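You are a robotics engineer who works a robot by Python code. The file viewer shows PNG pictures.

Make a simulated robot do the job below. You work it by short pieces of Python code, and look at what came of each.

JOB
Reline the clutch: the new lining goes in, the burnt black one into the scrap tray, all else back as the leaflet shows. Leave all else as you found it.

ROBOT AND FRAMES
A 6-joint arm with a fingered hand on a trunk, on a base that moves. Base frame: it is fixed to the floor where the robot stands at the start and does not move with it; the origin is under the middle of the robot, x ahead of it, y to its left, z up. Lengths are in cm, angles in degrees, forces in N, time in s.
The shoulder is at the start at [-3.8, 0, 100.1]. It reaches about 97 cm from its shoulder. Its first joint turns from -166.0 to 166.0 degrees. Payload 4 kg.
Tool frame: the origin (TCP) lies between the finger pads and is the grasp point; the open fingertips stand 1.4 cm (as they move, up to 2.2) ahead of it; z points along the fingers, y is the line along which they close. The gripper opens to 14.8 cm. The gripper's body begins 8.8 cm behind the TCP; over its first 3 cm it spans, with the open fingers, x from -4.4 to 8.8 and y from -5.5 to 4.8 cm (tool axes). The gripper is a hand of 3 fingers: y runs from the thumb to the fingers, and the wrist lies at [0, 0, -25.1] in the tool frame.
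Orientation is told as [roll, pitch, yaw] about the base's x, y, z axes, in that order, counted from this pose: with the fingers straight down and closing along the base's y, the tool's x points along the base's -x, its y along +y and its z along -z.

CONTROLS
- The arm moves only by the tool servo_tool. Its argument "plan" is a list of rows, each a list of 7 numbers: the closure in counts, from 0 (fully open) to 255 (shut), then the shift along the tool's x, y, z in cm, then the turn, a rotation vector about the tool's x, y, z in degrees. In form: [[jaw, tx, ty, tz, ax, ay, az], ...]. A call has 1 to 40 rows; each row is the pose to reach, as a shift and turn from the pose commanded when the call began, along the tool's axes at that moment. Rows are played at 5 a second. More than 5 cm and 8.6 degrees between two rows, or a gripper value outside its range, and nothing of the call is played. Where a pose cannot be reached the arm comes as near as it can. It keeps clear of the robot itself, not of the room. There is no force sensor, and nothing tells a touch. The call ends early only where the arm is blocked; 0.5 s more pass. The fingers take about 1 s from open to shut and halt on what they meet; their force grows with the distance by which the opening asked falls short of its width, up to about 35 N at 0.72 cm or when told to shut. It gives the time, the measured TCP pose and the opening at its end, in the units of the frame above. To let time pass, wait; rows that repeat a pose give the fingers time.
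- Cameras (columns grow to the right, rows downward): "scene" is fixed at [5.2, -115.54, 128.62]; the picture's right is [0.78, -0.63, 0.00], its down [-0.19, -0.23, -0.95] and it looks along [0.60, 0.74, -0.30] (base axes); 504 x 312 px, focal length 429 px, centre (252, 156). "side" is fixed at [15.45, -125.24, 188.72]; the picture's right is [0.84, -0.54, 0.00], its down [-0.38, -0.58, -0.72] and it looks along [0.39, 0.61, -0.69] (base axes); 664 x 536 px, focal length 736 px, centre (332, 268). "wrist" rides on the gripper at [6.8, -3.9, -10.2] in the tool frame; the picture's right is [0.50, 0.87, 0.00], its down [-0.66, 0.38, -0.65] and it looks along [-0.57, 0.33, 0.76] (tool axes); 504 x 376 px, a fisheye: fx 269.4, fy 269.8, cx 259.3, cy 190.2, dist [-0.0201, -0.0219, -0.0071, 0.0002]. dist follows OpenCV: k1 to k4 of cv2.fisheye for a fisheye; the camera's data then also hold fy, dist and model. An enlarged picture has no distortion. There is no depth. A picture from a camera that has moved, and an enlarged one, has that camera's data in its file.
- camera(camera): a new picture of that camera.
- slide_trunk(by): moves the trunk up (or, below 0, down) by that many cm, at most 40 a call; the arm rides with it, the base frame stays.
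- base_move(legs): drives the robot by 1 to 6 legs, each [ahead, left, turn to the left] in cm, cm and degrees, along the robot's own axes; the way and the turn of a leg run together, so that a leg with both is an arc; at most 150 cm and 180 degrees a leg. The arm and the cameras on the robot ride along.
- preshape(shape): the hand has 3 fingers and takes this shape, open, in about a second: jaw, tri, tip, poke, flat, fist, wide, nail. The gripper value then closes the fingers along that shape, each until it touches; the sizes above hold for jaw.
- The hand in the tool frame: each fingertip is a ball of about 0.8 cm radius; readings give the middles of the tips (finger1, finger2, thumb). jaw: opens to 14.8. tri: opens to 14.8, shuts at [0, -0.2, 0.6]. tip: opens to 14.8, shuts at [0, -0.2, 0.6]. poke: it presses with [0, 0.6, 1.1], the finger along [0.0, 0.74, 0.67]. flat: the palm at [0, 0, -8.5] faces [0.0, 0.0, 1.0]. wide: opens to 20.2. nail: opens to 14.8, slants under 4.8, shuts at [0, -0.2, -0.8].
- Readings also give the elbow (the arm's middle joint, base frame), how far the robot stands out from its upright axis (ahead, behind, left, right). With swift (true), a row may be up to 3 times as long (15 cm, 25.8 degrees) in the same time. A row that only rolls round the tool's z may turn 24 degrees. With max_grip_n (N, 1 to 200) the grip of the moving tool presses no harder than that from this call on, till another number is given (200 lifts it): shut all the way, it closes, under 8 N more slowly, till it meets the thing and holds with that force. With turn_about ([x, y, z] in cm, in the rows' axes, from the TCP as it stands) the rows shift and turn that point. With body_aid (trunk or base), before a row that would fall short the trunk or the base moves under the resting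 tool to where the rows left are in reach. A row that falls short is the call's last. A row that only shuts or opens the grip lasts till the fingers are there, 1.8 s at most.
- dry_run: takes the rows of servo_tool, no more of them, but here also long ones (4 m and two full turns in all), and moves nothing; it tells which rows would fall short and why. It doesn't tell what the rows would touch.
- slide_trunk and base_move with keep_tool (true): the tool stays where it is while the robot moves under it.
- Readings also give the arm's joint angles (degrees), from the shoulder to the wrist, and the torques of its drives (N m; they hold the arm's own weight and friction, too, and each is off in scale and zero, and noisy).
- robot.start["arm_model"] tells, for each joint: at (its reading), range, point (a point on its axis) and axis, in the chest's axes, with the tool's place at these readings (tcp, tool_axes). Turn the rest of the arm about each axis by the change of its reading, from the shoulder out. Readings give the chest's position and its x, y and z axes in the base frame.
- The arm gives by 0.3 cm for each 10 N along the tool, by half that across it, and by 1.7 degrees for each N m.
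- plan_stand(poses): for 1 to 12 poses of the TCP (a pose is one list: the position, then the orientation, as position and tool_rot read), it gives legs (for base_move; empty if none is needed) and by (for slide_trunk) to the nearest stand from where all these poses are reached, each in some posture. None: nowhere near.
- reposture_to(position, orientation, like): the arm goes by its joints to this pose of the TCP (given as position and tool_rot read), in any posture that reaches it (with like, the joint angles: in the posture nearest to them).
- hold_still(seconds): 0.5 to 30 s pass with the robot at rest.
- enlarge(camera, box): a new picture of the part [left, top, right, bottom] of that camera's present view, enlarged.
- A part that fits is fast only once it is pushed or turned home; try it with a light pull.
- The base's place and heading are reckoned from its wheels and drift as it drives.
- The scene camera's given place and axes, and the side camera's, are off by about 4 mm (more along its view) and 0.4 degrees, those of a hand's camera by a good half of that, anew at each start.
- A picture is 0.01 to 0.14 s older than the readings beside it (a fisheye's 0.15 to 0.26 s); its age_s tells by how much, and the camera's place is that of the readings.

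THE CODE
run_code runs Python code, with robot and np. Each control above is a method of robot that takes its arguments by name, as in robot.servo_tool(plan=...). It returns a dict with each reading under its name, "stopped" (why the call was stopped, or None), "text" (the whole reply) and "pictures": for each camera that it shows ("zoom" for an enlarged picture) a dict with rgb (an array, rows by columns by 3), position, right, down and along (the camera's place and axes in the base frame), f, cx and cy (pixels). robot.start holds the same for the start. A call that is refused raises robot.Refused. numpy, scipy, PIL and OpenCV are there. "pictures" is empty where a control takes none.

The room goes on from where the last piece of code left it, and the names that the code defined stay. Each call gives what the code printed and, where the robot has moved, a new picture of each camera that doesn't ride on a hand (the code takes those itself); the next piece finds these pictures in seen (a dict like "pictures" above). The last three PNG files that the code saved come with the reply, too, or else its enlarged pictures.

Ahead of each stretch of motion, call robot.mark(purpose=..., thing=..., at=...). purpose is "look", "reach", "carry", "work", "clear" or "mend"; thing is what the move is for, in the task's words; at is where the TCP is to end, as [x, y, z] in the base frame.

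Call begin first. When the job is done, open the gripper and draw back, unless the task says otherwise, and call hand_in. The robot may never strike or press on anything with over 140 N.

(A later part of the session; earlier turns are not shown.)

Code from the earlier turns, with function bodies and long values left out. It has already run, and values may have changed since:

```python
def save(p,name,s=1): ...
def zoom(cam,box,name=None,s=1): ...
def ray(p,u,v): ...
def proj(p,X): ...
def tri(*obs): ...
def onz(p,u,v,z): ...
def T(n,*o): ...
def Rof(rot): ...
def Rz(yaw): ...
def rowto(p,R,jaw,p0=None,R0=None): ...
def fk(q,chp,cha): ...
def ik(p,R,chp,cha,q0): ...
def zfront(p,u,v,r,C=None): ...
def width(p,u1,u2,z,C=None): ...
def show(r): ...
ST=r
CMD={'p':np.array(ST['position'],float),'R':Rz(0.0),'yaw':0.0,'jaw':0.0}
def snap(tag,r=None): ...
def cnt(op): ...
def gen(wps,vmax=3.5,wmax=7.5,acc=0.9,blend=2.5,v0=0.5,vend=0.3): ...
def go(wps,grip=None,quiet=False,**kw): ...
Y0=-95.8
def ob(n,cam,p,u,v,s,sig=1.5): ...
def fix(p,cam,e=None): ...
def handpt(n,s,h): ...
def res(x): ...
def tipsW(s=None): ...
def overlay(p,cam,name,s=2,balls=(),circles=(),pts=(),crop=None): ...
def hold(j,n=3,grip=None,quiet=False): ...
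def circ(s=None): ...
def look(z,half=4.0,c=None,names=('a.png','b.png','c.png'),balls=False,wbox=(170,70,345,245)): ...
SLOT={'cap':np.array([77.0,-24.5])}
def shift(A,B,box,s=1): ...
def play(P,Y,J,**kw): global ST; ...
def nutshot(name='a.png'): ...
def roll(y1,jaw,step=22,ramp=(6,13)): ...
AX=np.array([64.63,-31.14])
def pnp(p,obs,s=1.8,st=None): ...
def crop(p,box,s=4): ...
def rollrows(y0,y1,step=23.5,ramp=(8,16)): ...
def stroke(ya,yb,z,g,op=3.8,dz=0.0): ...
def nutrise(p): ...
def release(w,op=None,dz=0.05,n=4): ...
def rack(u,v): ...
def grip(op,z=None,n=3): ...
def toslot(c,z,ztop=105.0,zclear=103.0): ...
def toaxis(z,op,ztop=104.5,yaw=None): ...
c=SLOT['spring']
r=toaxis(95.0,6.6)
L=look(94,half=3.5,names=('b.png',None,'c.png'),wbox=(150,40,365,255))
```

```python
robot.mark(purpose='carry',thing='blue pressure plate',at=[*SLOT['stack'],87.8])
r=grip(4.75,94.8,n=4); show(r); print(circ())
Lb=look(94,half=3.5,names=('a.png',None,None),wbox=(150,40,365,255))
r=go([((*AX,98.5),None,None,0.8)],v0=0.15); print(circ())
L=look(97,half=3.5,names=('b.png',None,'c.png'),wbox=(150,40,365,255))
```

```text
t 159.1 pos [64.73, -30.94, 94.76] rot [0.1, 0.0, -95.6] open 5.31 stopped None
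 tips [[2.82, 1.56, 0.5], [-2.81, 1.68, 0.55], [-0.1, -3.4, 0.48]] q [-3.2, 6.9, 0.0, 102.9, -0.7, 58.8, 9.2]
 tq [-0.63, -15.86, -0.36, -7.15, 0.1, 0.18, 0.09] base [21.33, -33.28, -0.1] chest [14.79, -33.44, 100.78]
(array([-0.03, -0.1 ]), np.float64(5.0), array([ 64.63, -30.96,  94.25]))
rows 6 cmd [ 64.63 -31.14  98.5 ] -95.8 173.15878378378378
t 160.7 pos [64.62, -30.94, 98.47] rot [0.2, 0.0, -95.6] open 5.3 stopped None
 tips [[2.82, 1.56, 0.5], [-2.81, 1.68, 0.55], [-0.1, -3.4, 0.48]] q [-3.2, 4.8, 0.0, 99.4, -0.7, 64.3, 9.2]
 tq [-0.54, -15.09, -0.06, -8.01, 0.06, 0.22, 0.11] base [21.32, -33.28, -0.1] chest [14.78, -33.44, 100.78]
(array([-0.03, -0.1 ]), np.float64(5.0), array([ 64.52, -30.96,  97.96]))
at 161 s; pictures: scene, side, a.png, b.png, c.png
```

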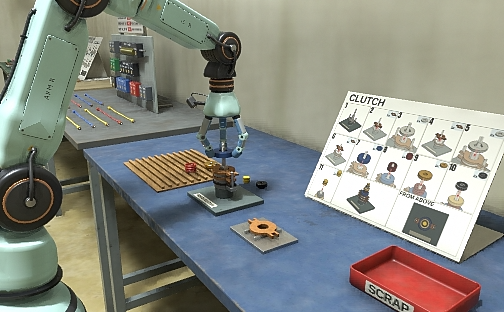

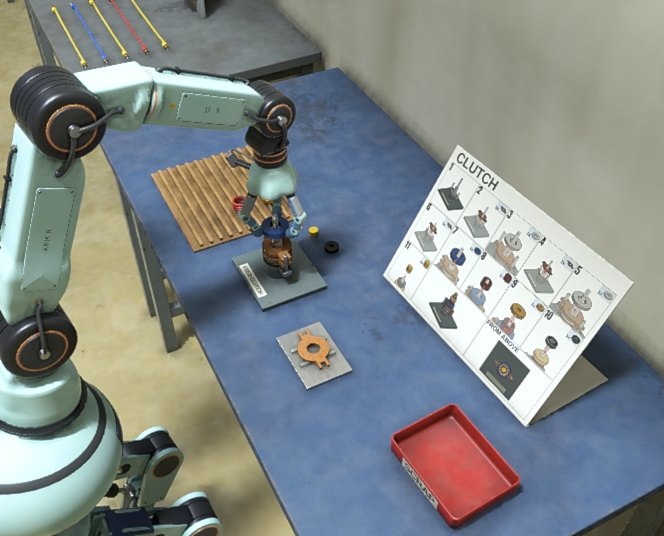

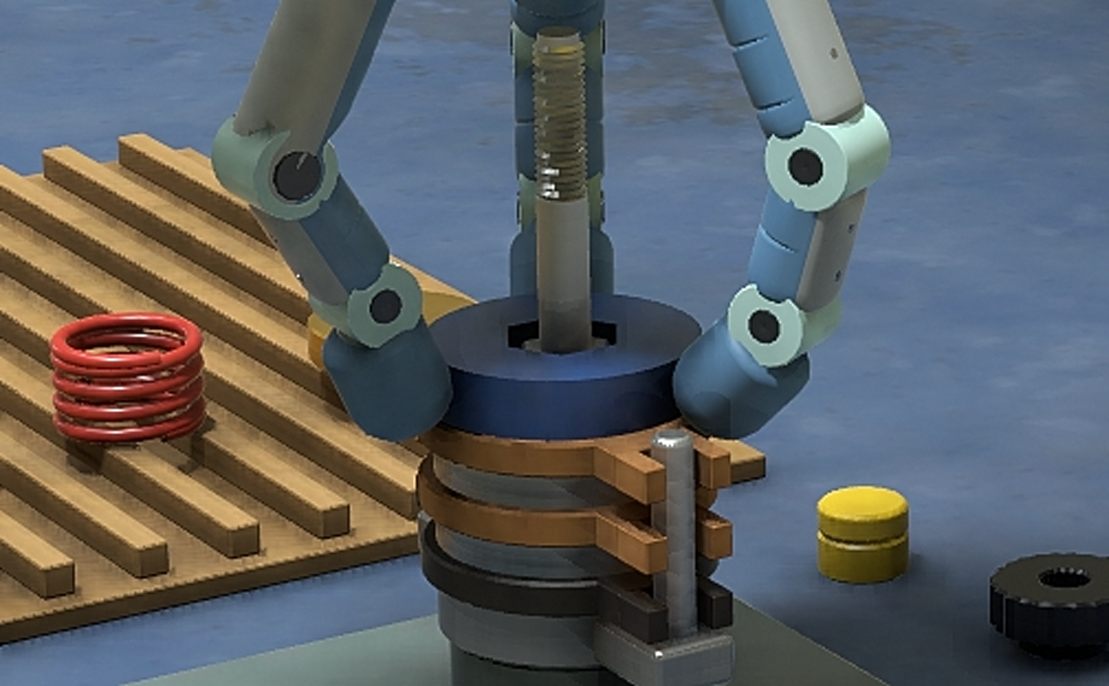

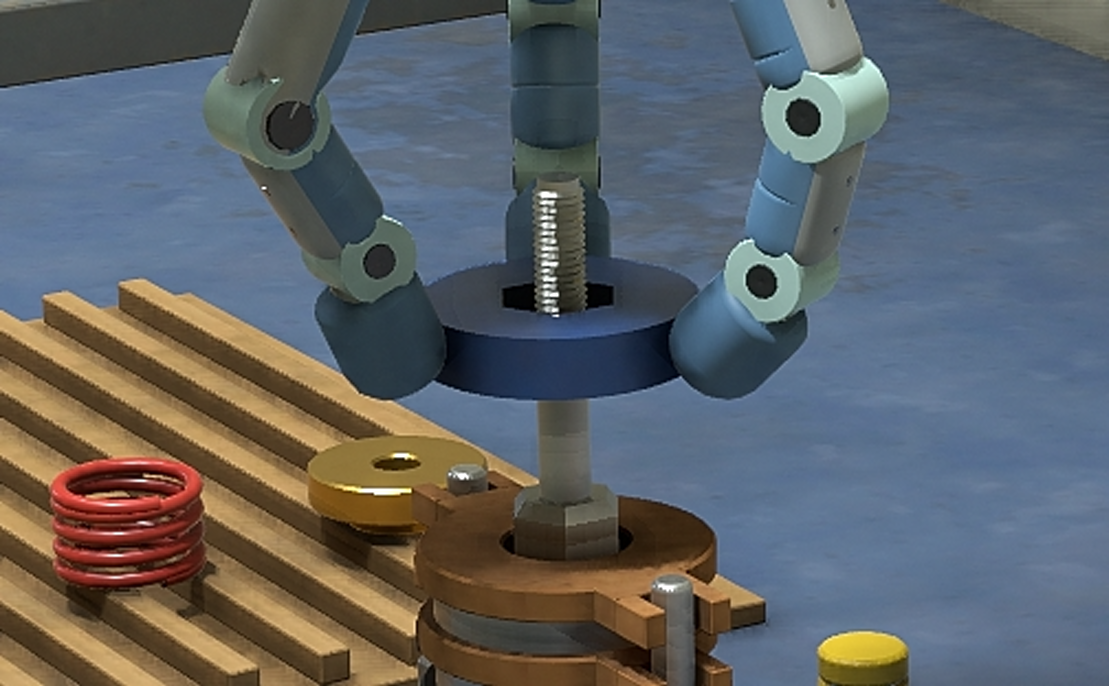

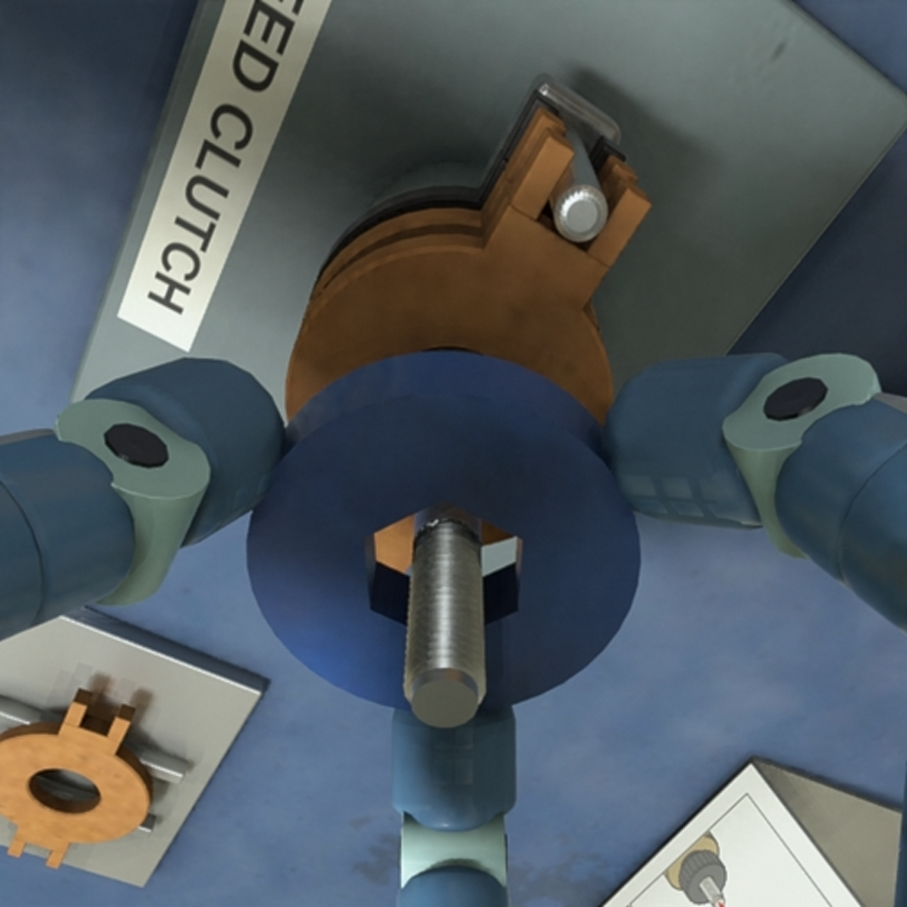

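```python
WB=(150,40,365,255)
c=SLOT['stack']
r=toslot(c,87.68)
Lh=look(87,c=c,half=3.5,names=(None,None,None),wbox=WB)
robot.mark(purpose='clear',thing='blue pressure plate',at=[*c,87.75])
r=release(5.4,6.3,dz=0.1); show(r)
L=look(87,c=c,half=3.5,names=('a.png',None,None),wbox=WB); Wblue=L[2]; STblue=ST
robot.mark(purpose='reach',thing='top lining',at=[*AX,93.5])
r=toaxis(93.5,7.0)
L=look(93,half=3.5,names=('b.png',None,'c.png'),wbox=WB)
```

```text
rows 24 cmd [59.046 -8.788 87.68 ] -95.8 173.15878378378378
t 165.8 pos [58.98, -8.56, 87.78] rot [0.2, 0.1, -95.6] open 5.19 stopped None
 tips [[2.74, 1.41, 0.63], [-2.89, 1.47, 0.55], [-0.1, -3.4, 0.48]] q [-33.0, 15.3, 0.0, 105.4, -8.1, 49.7, 43.4]
 tq [-1.73, -15.76, -0.34, -4.92, -0.02, 0.15, 0.12] base [21.32, -33.28, -0.1] chest [14.77, -33.44, 100.79]
t 167.2 pos [58.94, -8.74, 87.81] rot [0.2, 0.0, -95.6] open 6.09 stopped None
 tips [[3.36, 1.84, 0.61], [-3.26, 1.83, 0.58], [0.03, -3.74, 0.62]] q [-33.0, 15.3, 0.0, 105.5, -8.2, 49.8, 43.5]
 tq [-1.57, -15.85, -0.59, -5.25, -0.05, 0.15, 0.08] base [21.32, -33.28, -0.1] chest [14.76, -33.45, 100.78]
rows 20 cmd [ 64.63 -31.14  93.5 ] -95.8 134.39189189189187
t 171.7 pos [64.54, -30.96, 93.42] rot [0.1, 0.0, -95.6] open 7.02 stopped None
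 tips [[3.69, 2.08, 0.62], [-3.72, 2.23, 0.58], [0.03, -4.3, 0.55]] q [-3.1, 7.8, 0.0, 104.0, -0.7, 56.9, 9.2]
 tq [-0.56, -15.12, -0.17, -6.75, 0.1, 0.14, 0.02] base [21.33, -33.28, -0.1] chest [14.78, -33.44, 100.78]
at 172 s; pictures: scene, side, a.png, b.png, c.png
```

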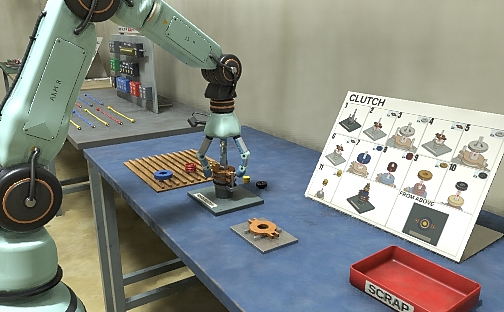

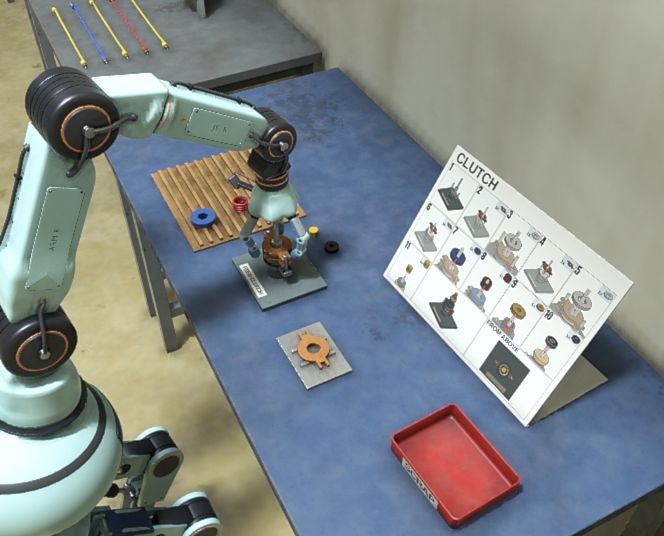

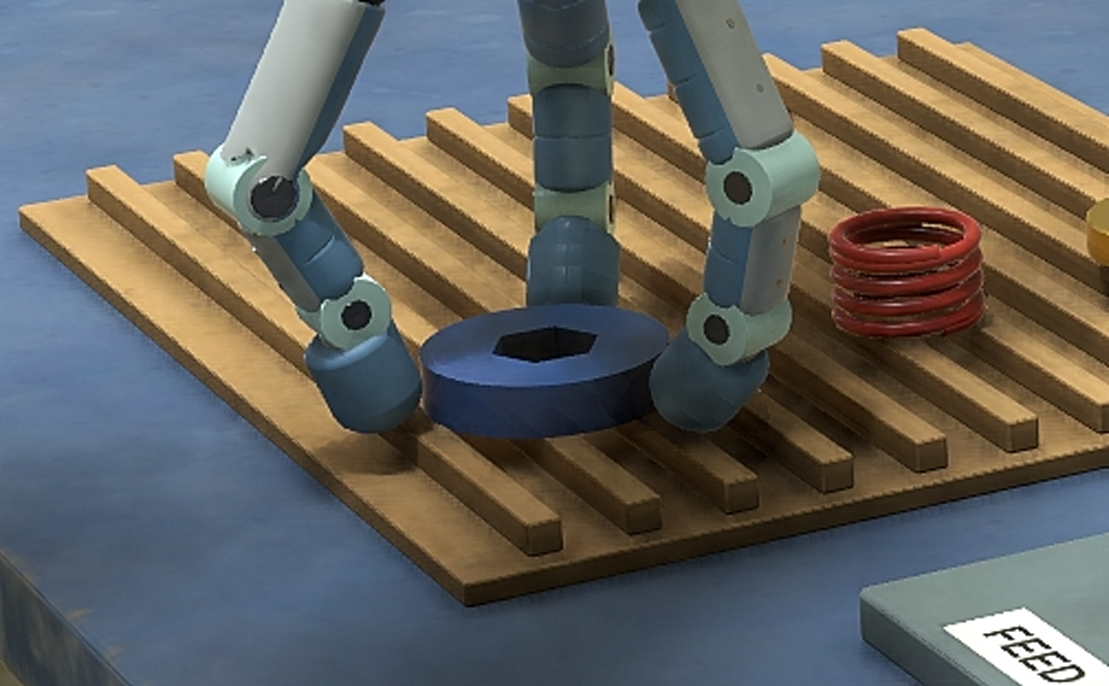

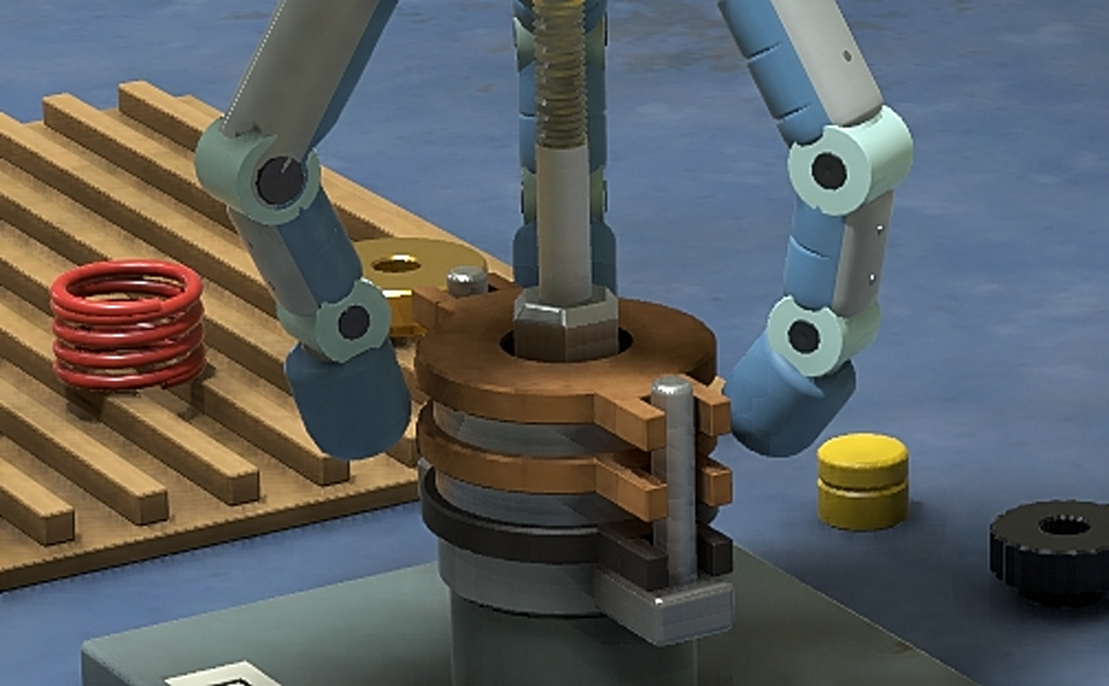

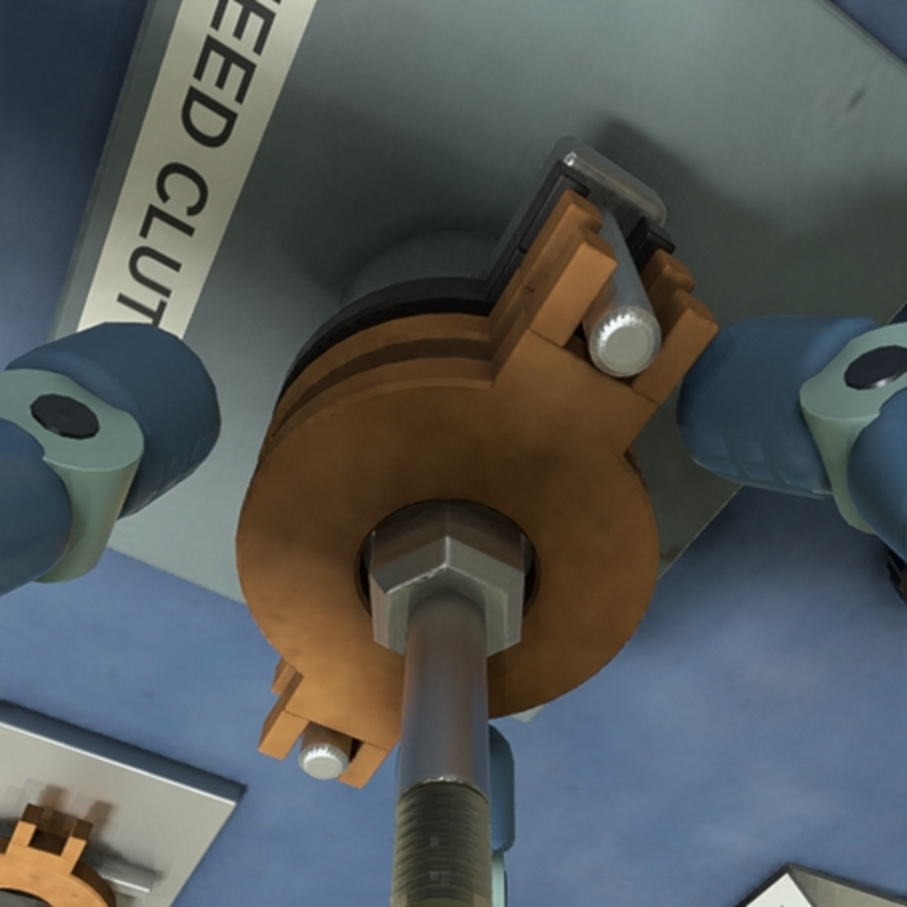

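```python
robot.mark(purpose='carry',thing='top lining',at=[*SLOT['stack'],88.3])
r=grip(5.2,93.52,n=4); show(r); print(circ())
Lb=look(93,half=3.5,names=(None,None,'a.png'),wbox=WB)
r=go([((*AX,97.0),None,None,0.8)],v0=0.15); print(circ())
L=look(95,half=3.5,names=('b.png',None,'c.png'),wbox=WB)
```

```text
t 173.2 pos [64.56, -30.96, 93.41] rot [0.1, 0.0, -95.6] open 5.65 stopped None
 tips [[2.9, 1.68, 0.48], [-3.03, 1.82, 0.53], [-0.06, -3.63, 0.45]] q [-3.1, 7.8, 0.0, 104.0, -0.7, 56.8, 9.2]
 tq [-0.52, -15.41, -0.22, -6.74, 0.08, 0.23, 0.02] base [21.33, -33.28, -0.1] chest [14.79, -33.44, 100.78]
(array([-0.11, -0.12]), np.float64(5.42), array([ 64.43, -31.06,  92.92]))
rows 5 cmd [ 64.63 -31.14  97.  ] -95.8 165.40540540540542
t 174.6 pos [64.6, -31.08, 97.16] rot [0.1, 0.0, -95.6] open 5.65 stopped None
 tips [[2.91, 1.5, 0.45], [-2.99, 1.74, 0.43], [-0.06, -3.63, 0.45]] q [-3.1, 5.5, 0.0, 101.0, -0.7, 62.1, 9.1]
 tq [-1.13, -15.04, -0.57, -7.0, 0.01, 0.15, 0.06] base [21.32, -33.28, -0.1] chest [14.78, -33.44, 100.78]
(array([-0.11, -0.17]), np.float64(5.31), array([ 64.42, -31.18,  96.72]))
at 175 s; pictures: scene, side, a.png, b.png, c.png
```

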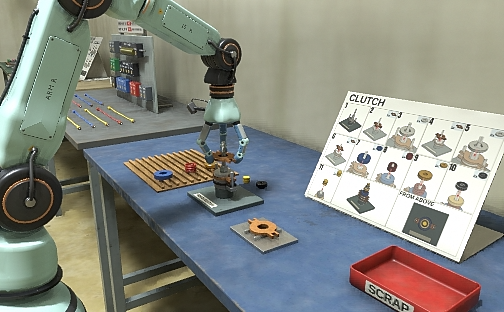

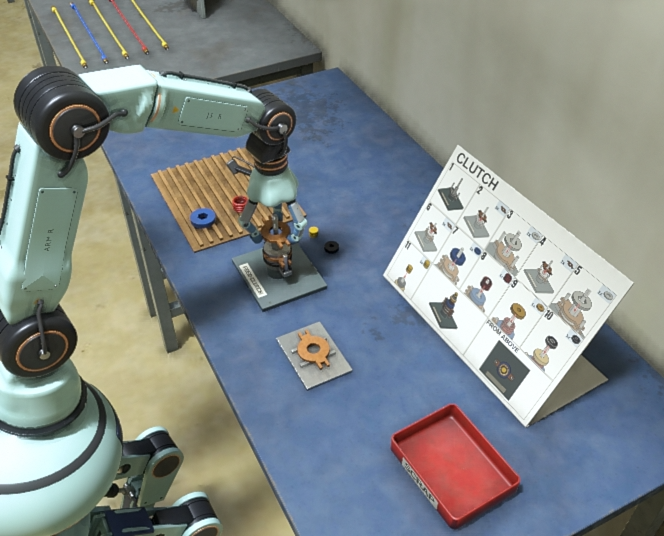

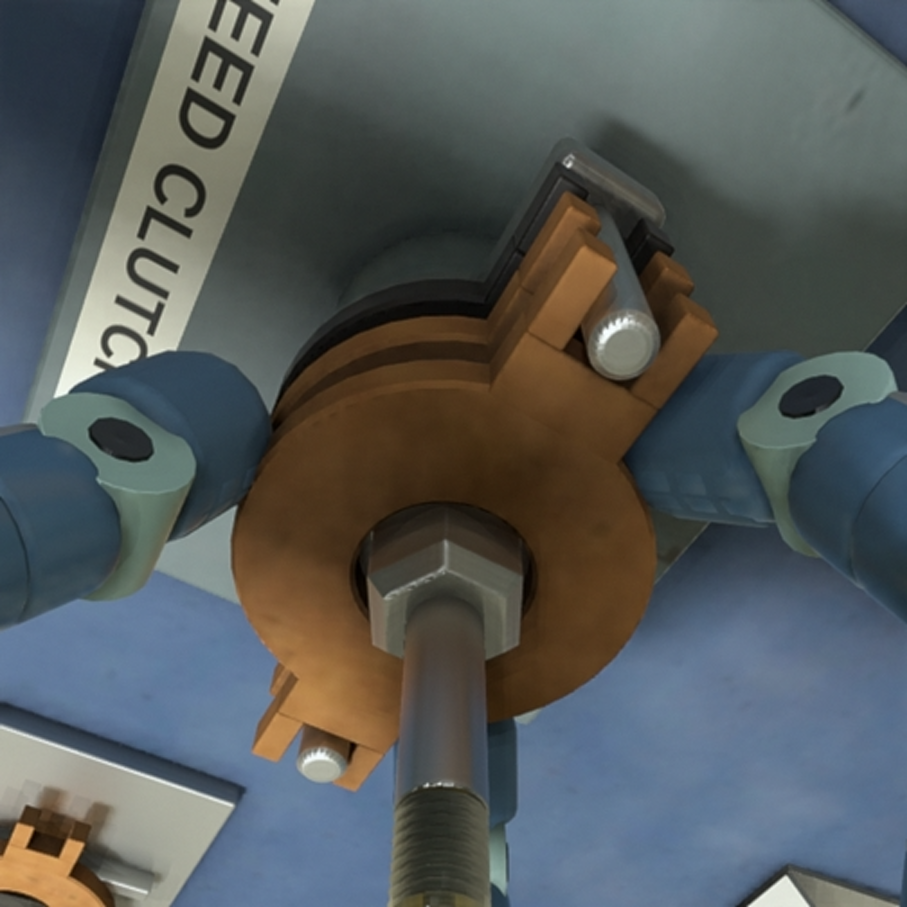

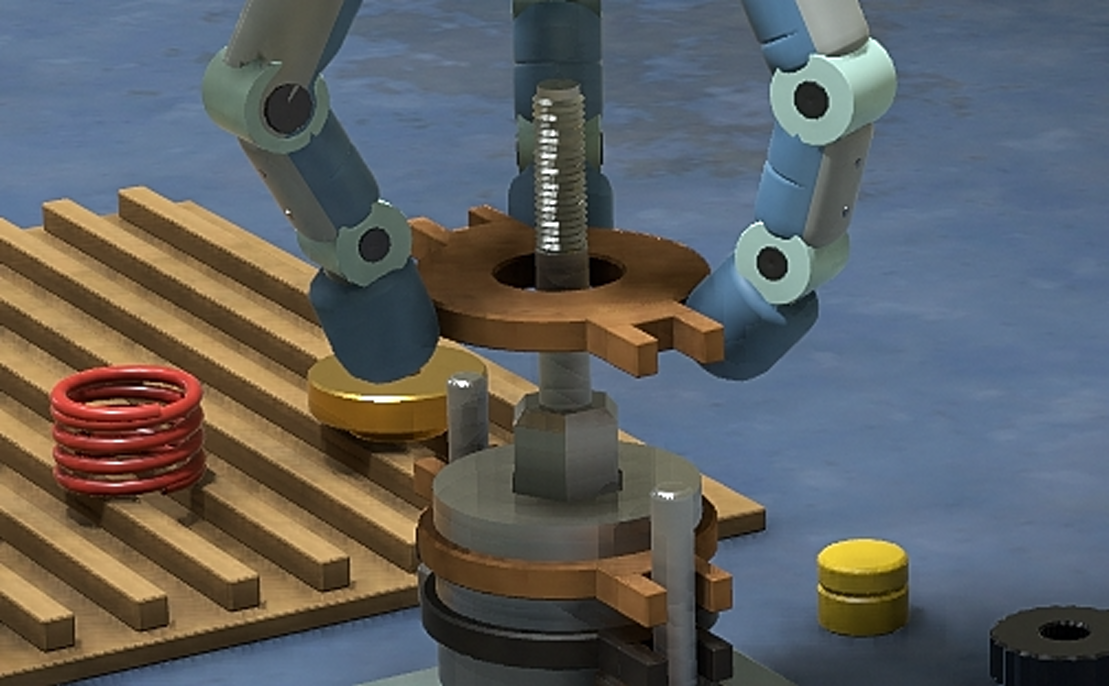

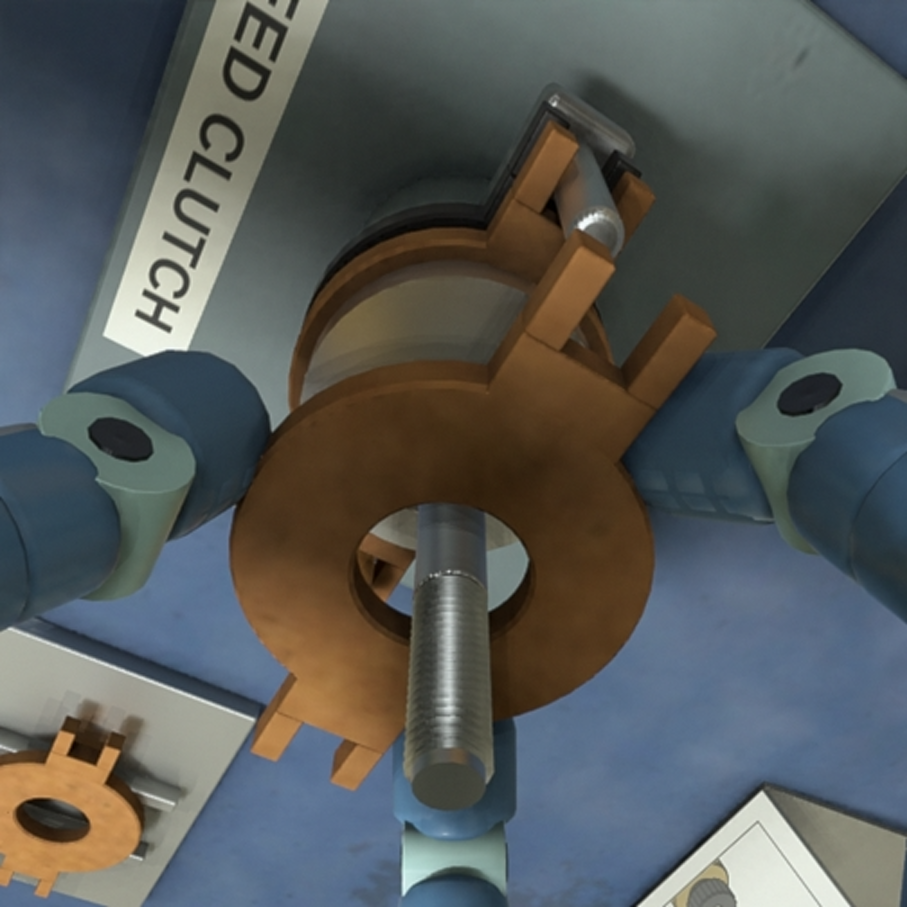

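```python
c=SLOT['stack']
r=toslot(c,88.17,zclear=102.5,ztop=104.5)
Lh=look(87.5,c=c,half=3.5,names=(None,None,None),wbox=WB)
robot.mark(purpose='clear',thing='top lining',at=[*c,88.25])
r=release(5.88,6.9,dz=0.08); show(r)
L=look(87.5,c=c,half=3.5,names=('a.png',None,None),wbox=WB); WL3=L[2]; STL3=ST
robot.mark(purpose='reach',thing='upper steel plate',at=[*AX,93.15])
r=toaxis(93.15,6.4)
L=look(93,half=3.0,names=('b.png',None,'c.png'),wbox=WB)
```

```text
rows 25 cmd [59.046 -8.788 88.17 ] -95.8 165.40540540540542
t 179.9 pos [59.07, -8.86, 88.24] rot [0.1, 0.0, -95.6] open 5.57 stopped None
 tips [[3.01, 1.65, 0.6], [-2.86, 1.72, 0.45], [-0.06, -3.63, 0.45]] q [-32.9, 14.9, 0.0, 105.4, -8.0, 50.3, 43.3]
 tq [-2.33, -15.65, -0.25, -5.34, 0.17, 0.04, 0.09] base [21.33, -33.28, -0.1] chest [14.77, -33.46, 100.79]
t 181.4 pos [58.89, -8.64, 88.18] rot [0.1, 0.0, -95.6] open 6.84 stopped None
 tips [[3.59, 2.07, 0.62], [-3.54, 2.09, 0.63], [0.04, -4.21, 0.56]] q [-33.1, 15.0, 0.0, 105.3, -8.0, 50.4, 43.5]
 tq [-1.64, -16.78, -0.39, -6.15, 0.03, 0.05, 0.03] base [21.33, -33.28, -0.1] chest [14.78, -33.44, 100.78]
rows 20 cmd [ 64.63 -31.14  93.15] -95.8 144.7297297297297
t 185.9 pos [64.48, -31.01, 93.12] rot [0.1, 0.0, -95.6] open 6.41 stopped None
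 tips [[3.42, 1.98, 0.65], [-3.56, 2.01, 0.61], [-0.01, -4.02, 0.61]] q [-3.2, 7.8, 0.0, 104.5, -0.8, 56.4, 9.3]
 tq [-0.18, -15.33, -0.63, -6.99, 0.09, 0.06, -0.04] base [21.33, -33.28, -0.1] chest [14.78, -33.44, 100.78]
at 186 s; pictures: scene, side, a.png, b.png, c.png
```

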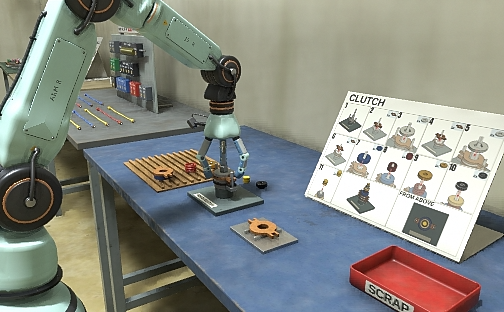

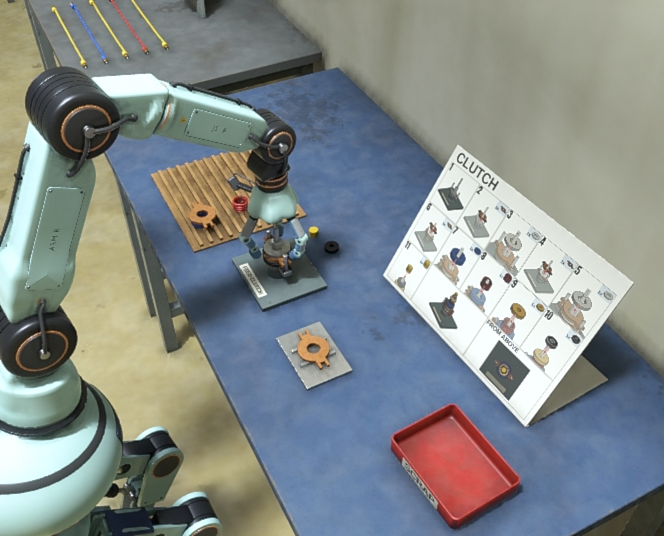

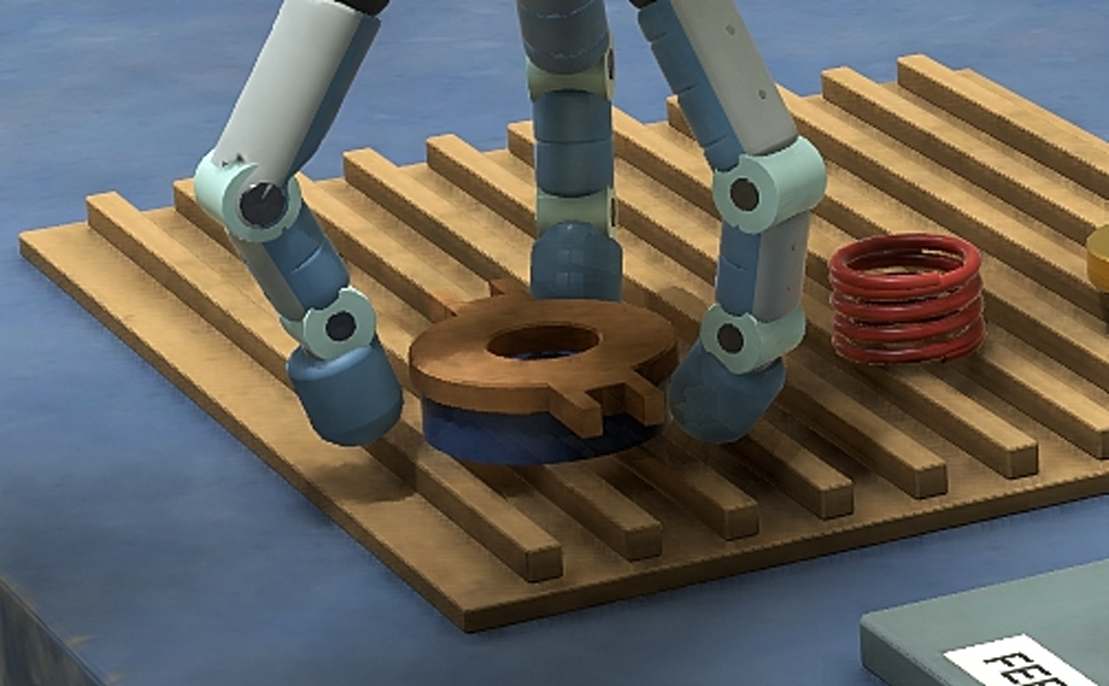

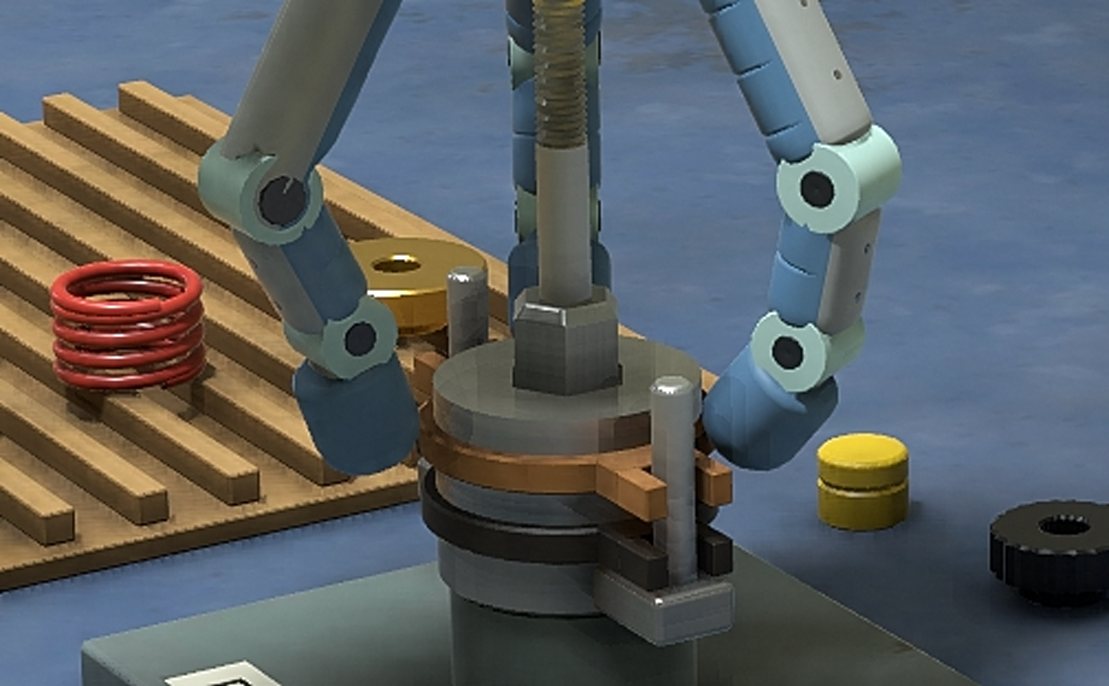

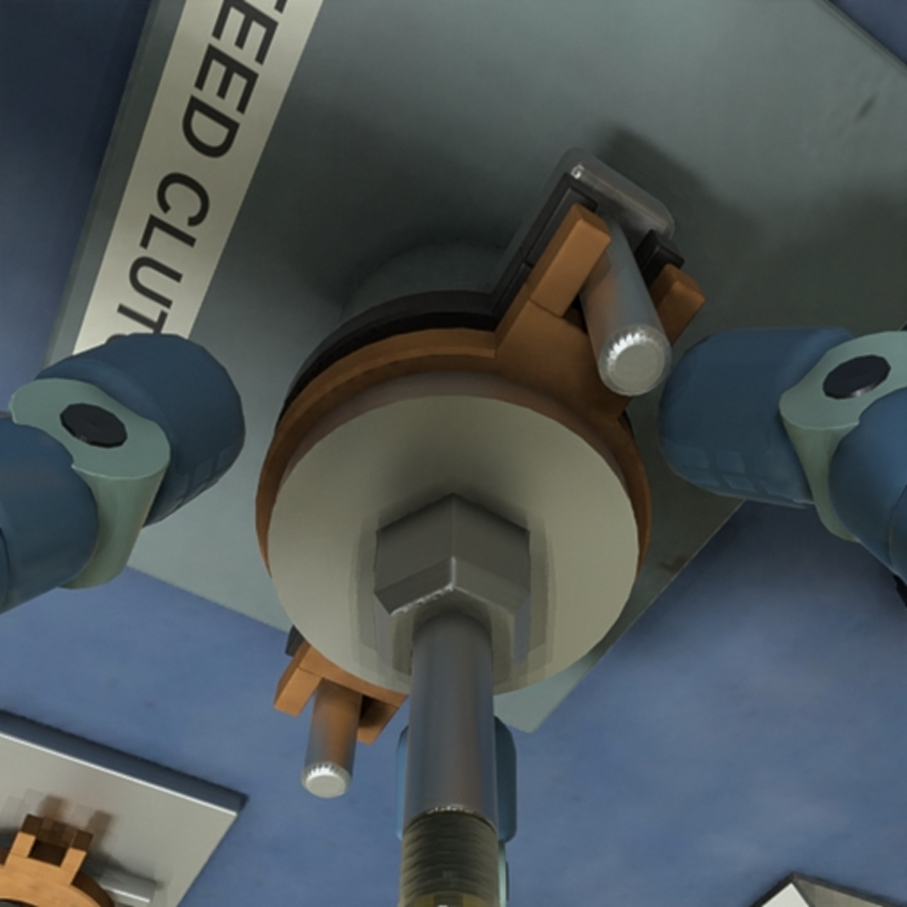

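```python
robot.mark(purpose='carry',thing='upper steel plate',at=[*SLOT['stack'],89.3])
r=grip(4.55,93.15,n=4); show(r); print(circ())
Lb=look(93,half=3,names=('a.png',None,None),wbox=WB)
r=go([((*AX,96.5),None,None,0.7)],v0=0.15); print(circ())
L=look(94,half=3.5,names=('b.png',None,'c.png'),wbox=WB)
```

```text
t 187.5 pos [64.51, -31.03, 93.16] rot [0.2, 0.0, -95.6] open 4.98 stopped None
 tips [[2.71, 1.53, 0.52], [-2.82, 1.58, 0.49], [-0.02, -3.07, 0.54]] q [-3.2, 7.8, 0.0, 104.4, -0.8, 56.4, 9.3]
 tq [-0.3, -13.81, -0.23, -5.45, 0.06, 0.11, 0.0] base [21.33, -33.28, -0.1] chest [14.78, -33.44, 100.78]
(array([-0.07,  0.07]), np.float64(4.68), array([ 64.57, -31.11,  92.64]))
rows 6 cmd [ 64.63 -31.14  96.5 ] -95.8 176.6047297297297
t 189.0 pos [64.7, -30.84, 96.6] rot [0.1, 0.0, -95.6] open 4.85 stopped None
 tips [[2.8, 1.61, 0.5], [-2.8, 1.63, 0.62], [0.0, -3.09, 0.57]] q [-3.3, 6.0, 0.0, 101.2, -0.7, 61.4, 9.3]
 tq [-0.64, -15.06, -0.08, -7.31, 0.05, 0.24, 0.06] base [21.32, -33.28, -0.1] chest [14.78, -33.44, 100.78]
(array([-0.01,  0.1 ]), np.float64(4.77), array([ 64.8 , -30.86,  96.04]))
at 189 s; pictures: scene, side, a.png, b.png, c.png
```

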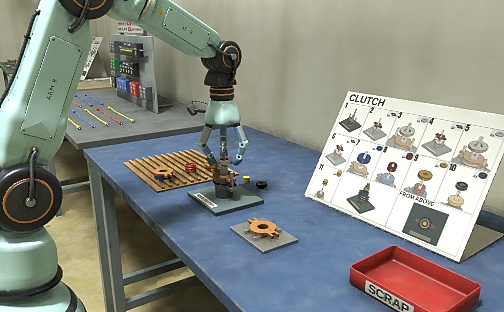

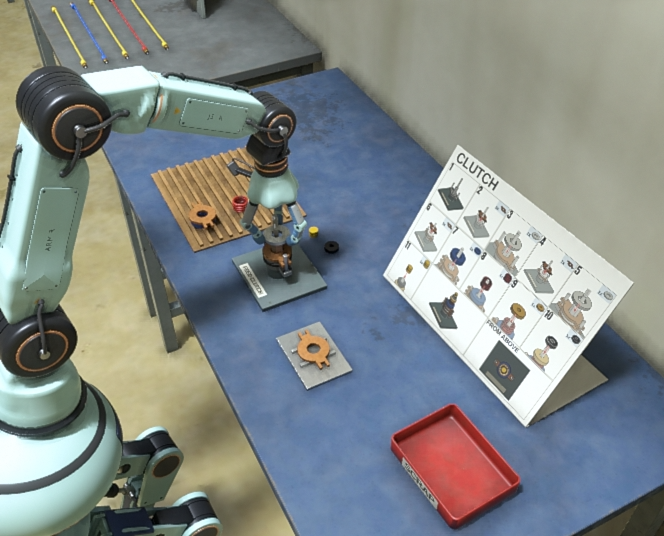

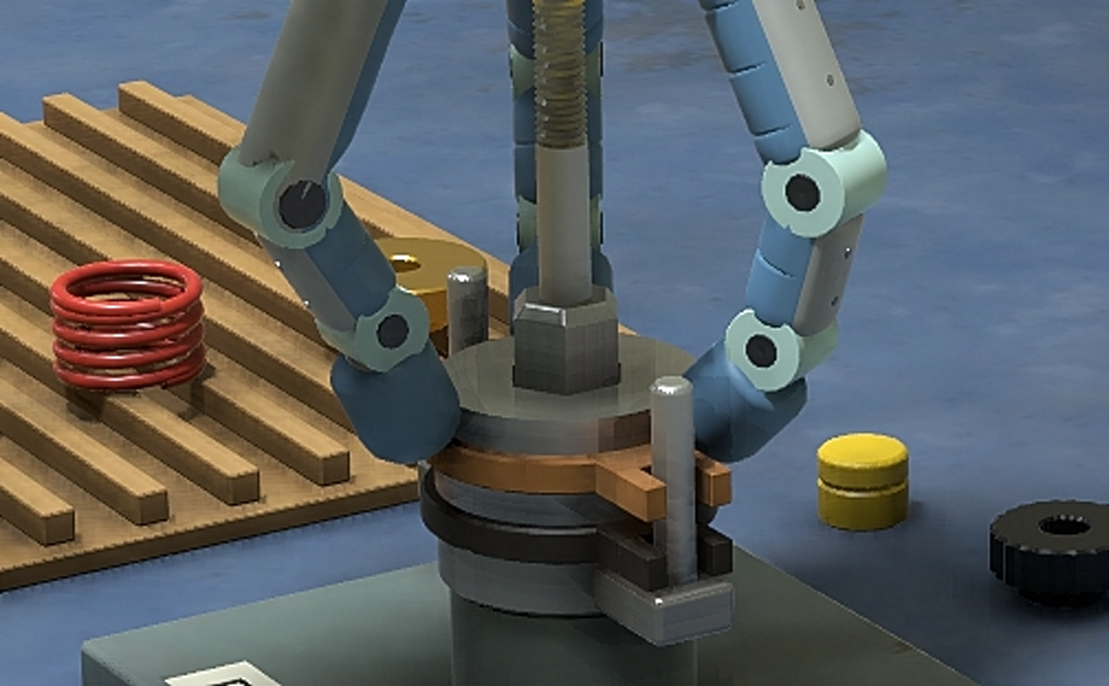

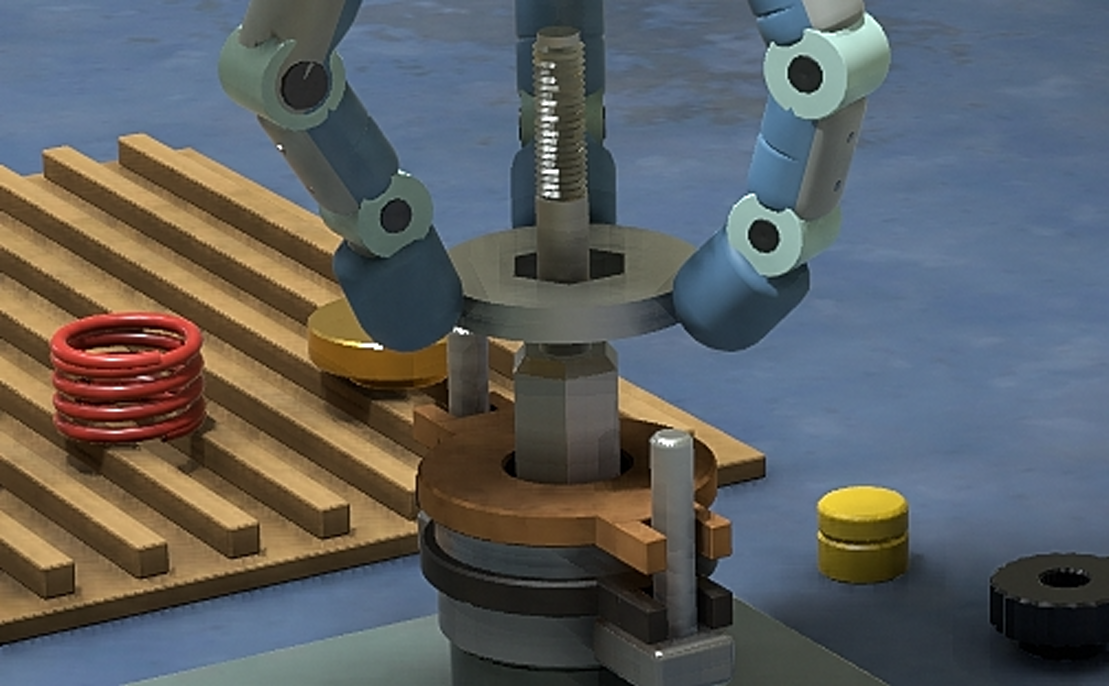

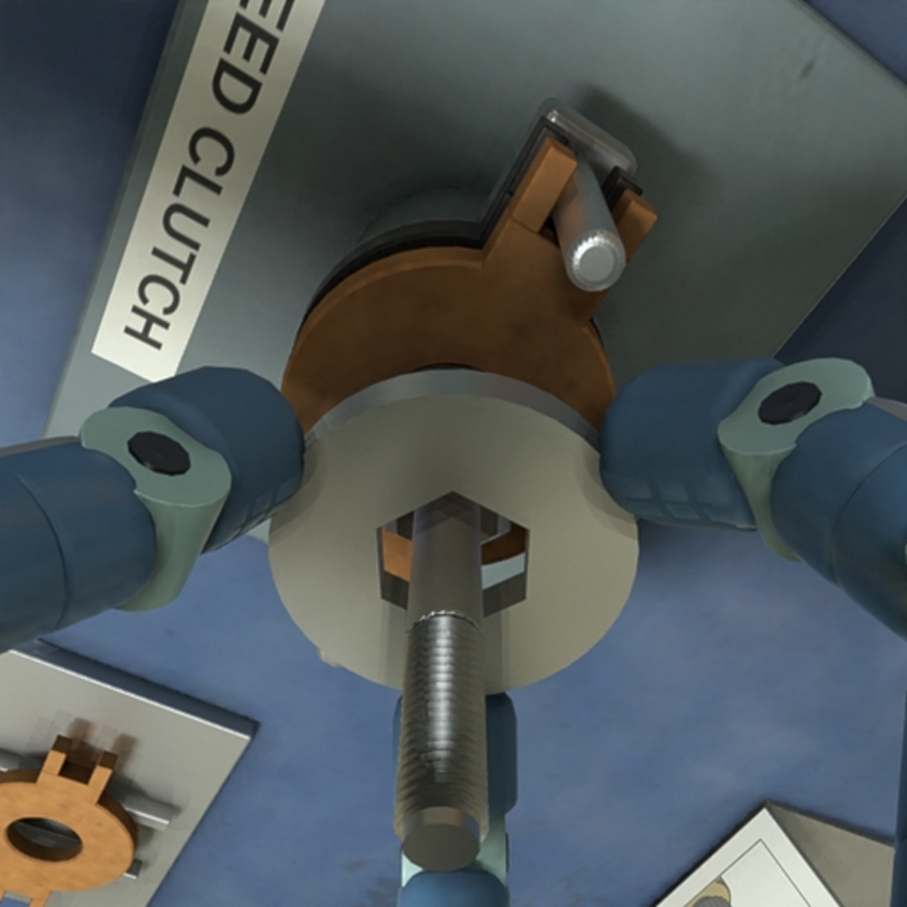

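```python
Lp=L
r=go([((*AX,101.3),None,None,1.2)]); print(circ())
L=look(100,half=3,names=('b.png',None,'c.png'),wbox=WB)
print(shift(Lp[2],L[2],(270,600,370,690),1.8), shift(Lp[2],L[2],(490,500,550,560),1.8))
```

```text
rows 5 cmd [ 64.63 -31.14 101.3 ] -95.8 176.6047297297297
t 190.4 pos [64.61, -31.1, 101.3] rot [0.1, 0.0, -95.6] open 4.87 stopped None
 tips [[2.8, 1.61, 0.5], [-2.8, 1.63, 0.62], [0.0, -3.09, 0.57]] q [-3.2, 3.6, 0.0, 96.3, -0.7, 68.7, 9.1]
 tq [-0.8, -14.9, -0.36, -7.88, 0.07, 0.19, 0.06] base [21.33, -33.28, -0.1] chest [14.79, -33.44, 100.78]
(array([-0.01,  0.1 ]), np.float64(4.77), array([ 64.71, -31.12, 100.74]))
(array([3.148, 2.06 ], dtype=float32), 0.9) (array([-7.963, 93.917], dtype=float32), 0.89)
at 190 s; pictures: scene, side, b.png, c.png
```

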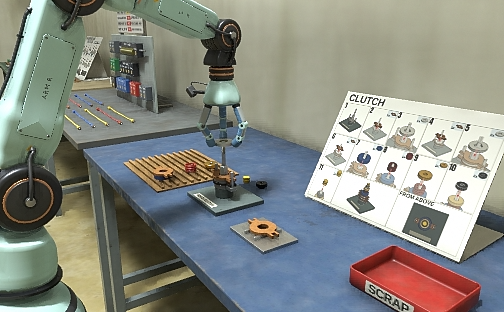

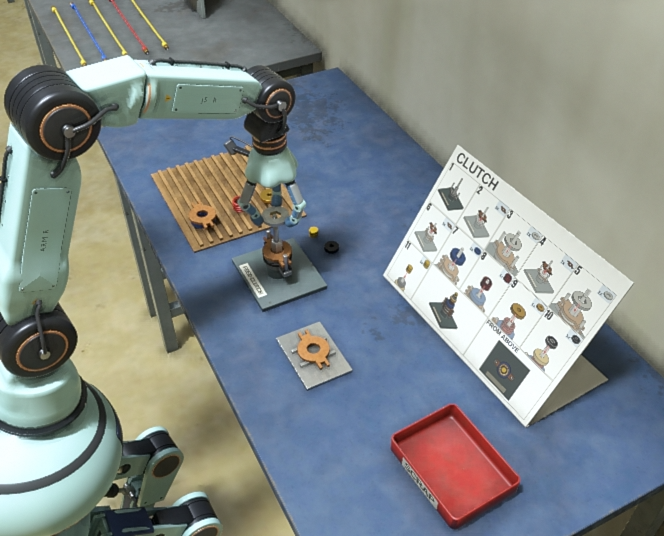

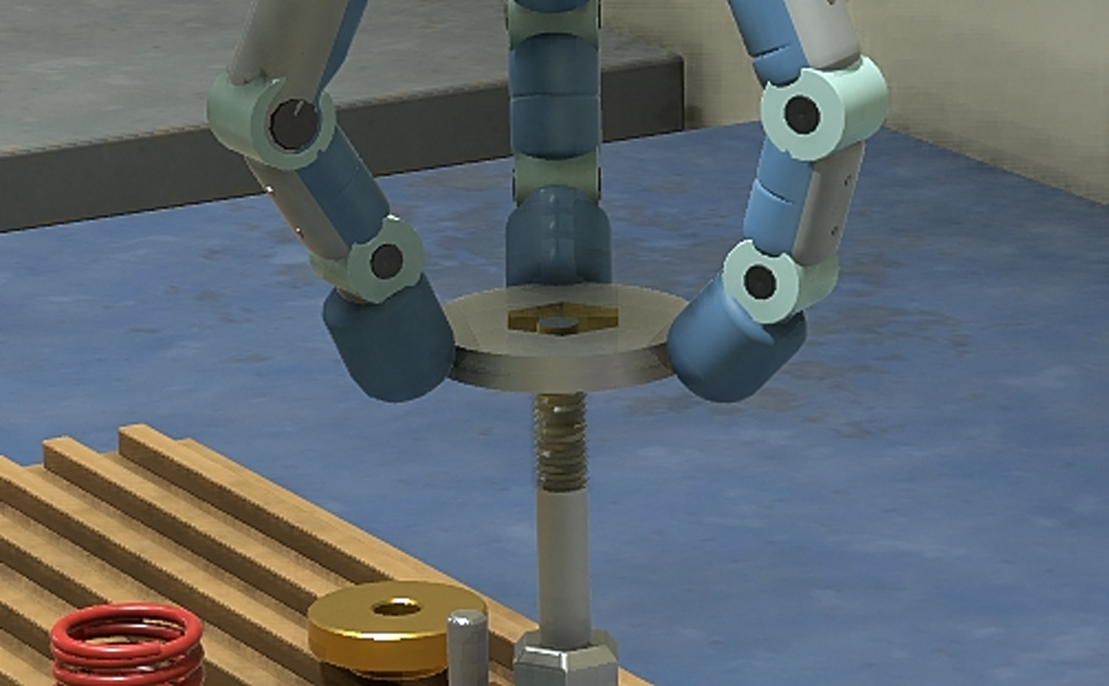

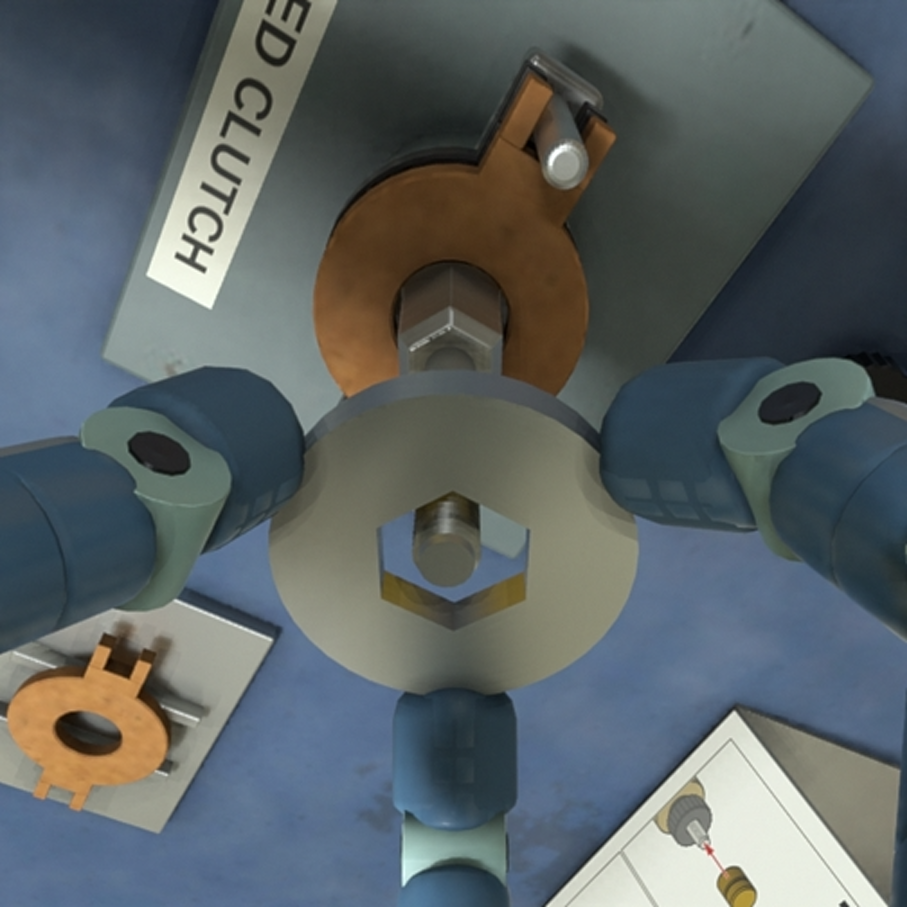

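```python
c=SLOT['stack']
r=toslot(c,89.22,zclear=102.8,ztop=104.5)
Lh=look(88,c=c,half=3.5,names=(None,None,None),wbox=WB)
robot.mark(purpose='clear',thing='upper steel plate',at=[*c,89.3])
r=release(5.2,6.3,dz=0.08); show(r)
L=look(88,c=c,half=3.5,names=('a.png',None,None),wbox=WB); WS2=L[2]; STS2=ST
robot.mark(purpose='reach',thing='middle lining',at=[*AX,92.2])
r=toaxis(92.2,7.0)
L=look(96,half=6,names=('b.png',None,'c.png'),wbox=WB)
```

```text
rows 21 cmd [59.046 -8.788 89.22 ] -95.8 176.6047297297297
t 194.9 pos [58.96, -8.66, 89.36] rot [0.0, 0.1, -95.6] open 4.83 stopped None
 tips [[2.8, 1.61, 0.5], [-2.75, 1.72, 0.61], [-0.03, -3.0, 0.48]] q [-33.3, 14.0, 0.0, 104.5, -7.8, 52.2, 43.2]
 tq [-1.33, -13.84, -0.38, -5.04, -0.01, -0.14, -0.02] base [21.32, -33.28, -0.1] chest [14.75, -33.46, 100.79]
t 196.5 pos [58.98, -8.62, 89.32] rot [0.1, 0.0, -95.6] open 6.28 stopped None
 tips [[3.39, 1.94, 0.67], [-3.34, 2.0, 0.61], [0.01, -3.99, 0.57]] q [-33.2, 14.2, 0.0, 104.6, -7.9, 51.9, 43.3]
 tq [-1.89, -17.47, -0.5, -6.13, 0.0, 0.05, 0.06] base [21.32, -33.28, -0.1] chest [14.78, -33.44, 100.78]
rows 20 cmd [ 64.63 -31.14  92.2 ] -95.8 134.39189189189187
t 201.0 pos [64.7, -31.0, 92.18] rot [0.1, 0.0, -95.6] open 6.91 stopped None
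 tips [[3.63, 2.14, 0.59], [-3.72, 2.12, 0.63], [-0.01, -4.18, 0.6]] q [-3.1, 8.7, 0.0, 105.0, -0.7, 55.0, 9.2]
 tq [-0.96, -16.06, -0.35, -6.38, -0.01, 0.09, 0.01] base [21.33, -33.28, -0.1] chest [14.78, -33.44, 100.78]
at 201 s; pictures: scene, side, a.png, b.png, c.png
```

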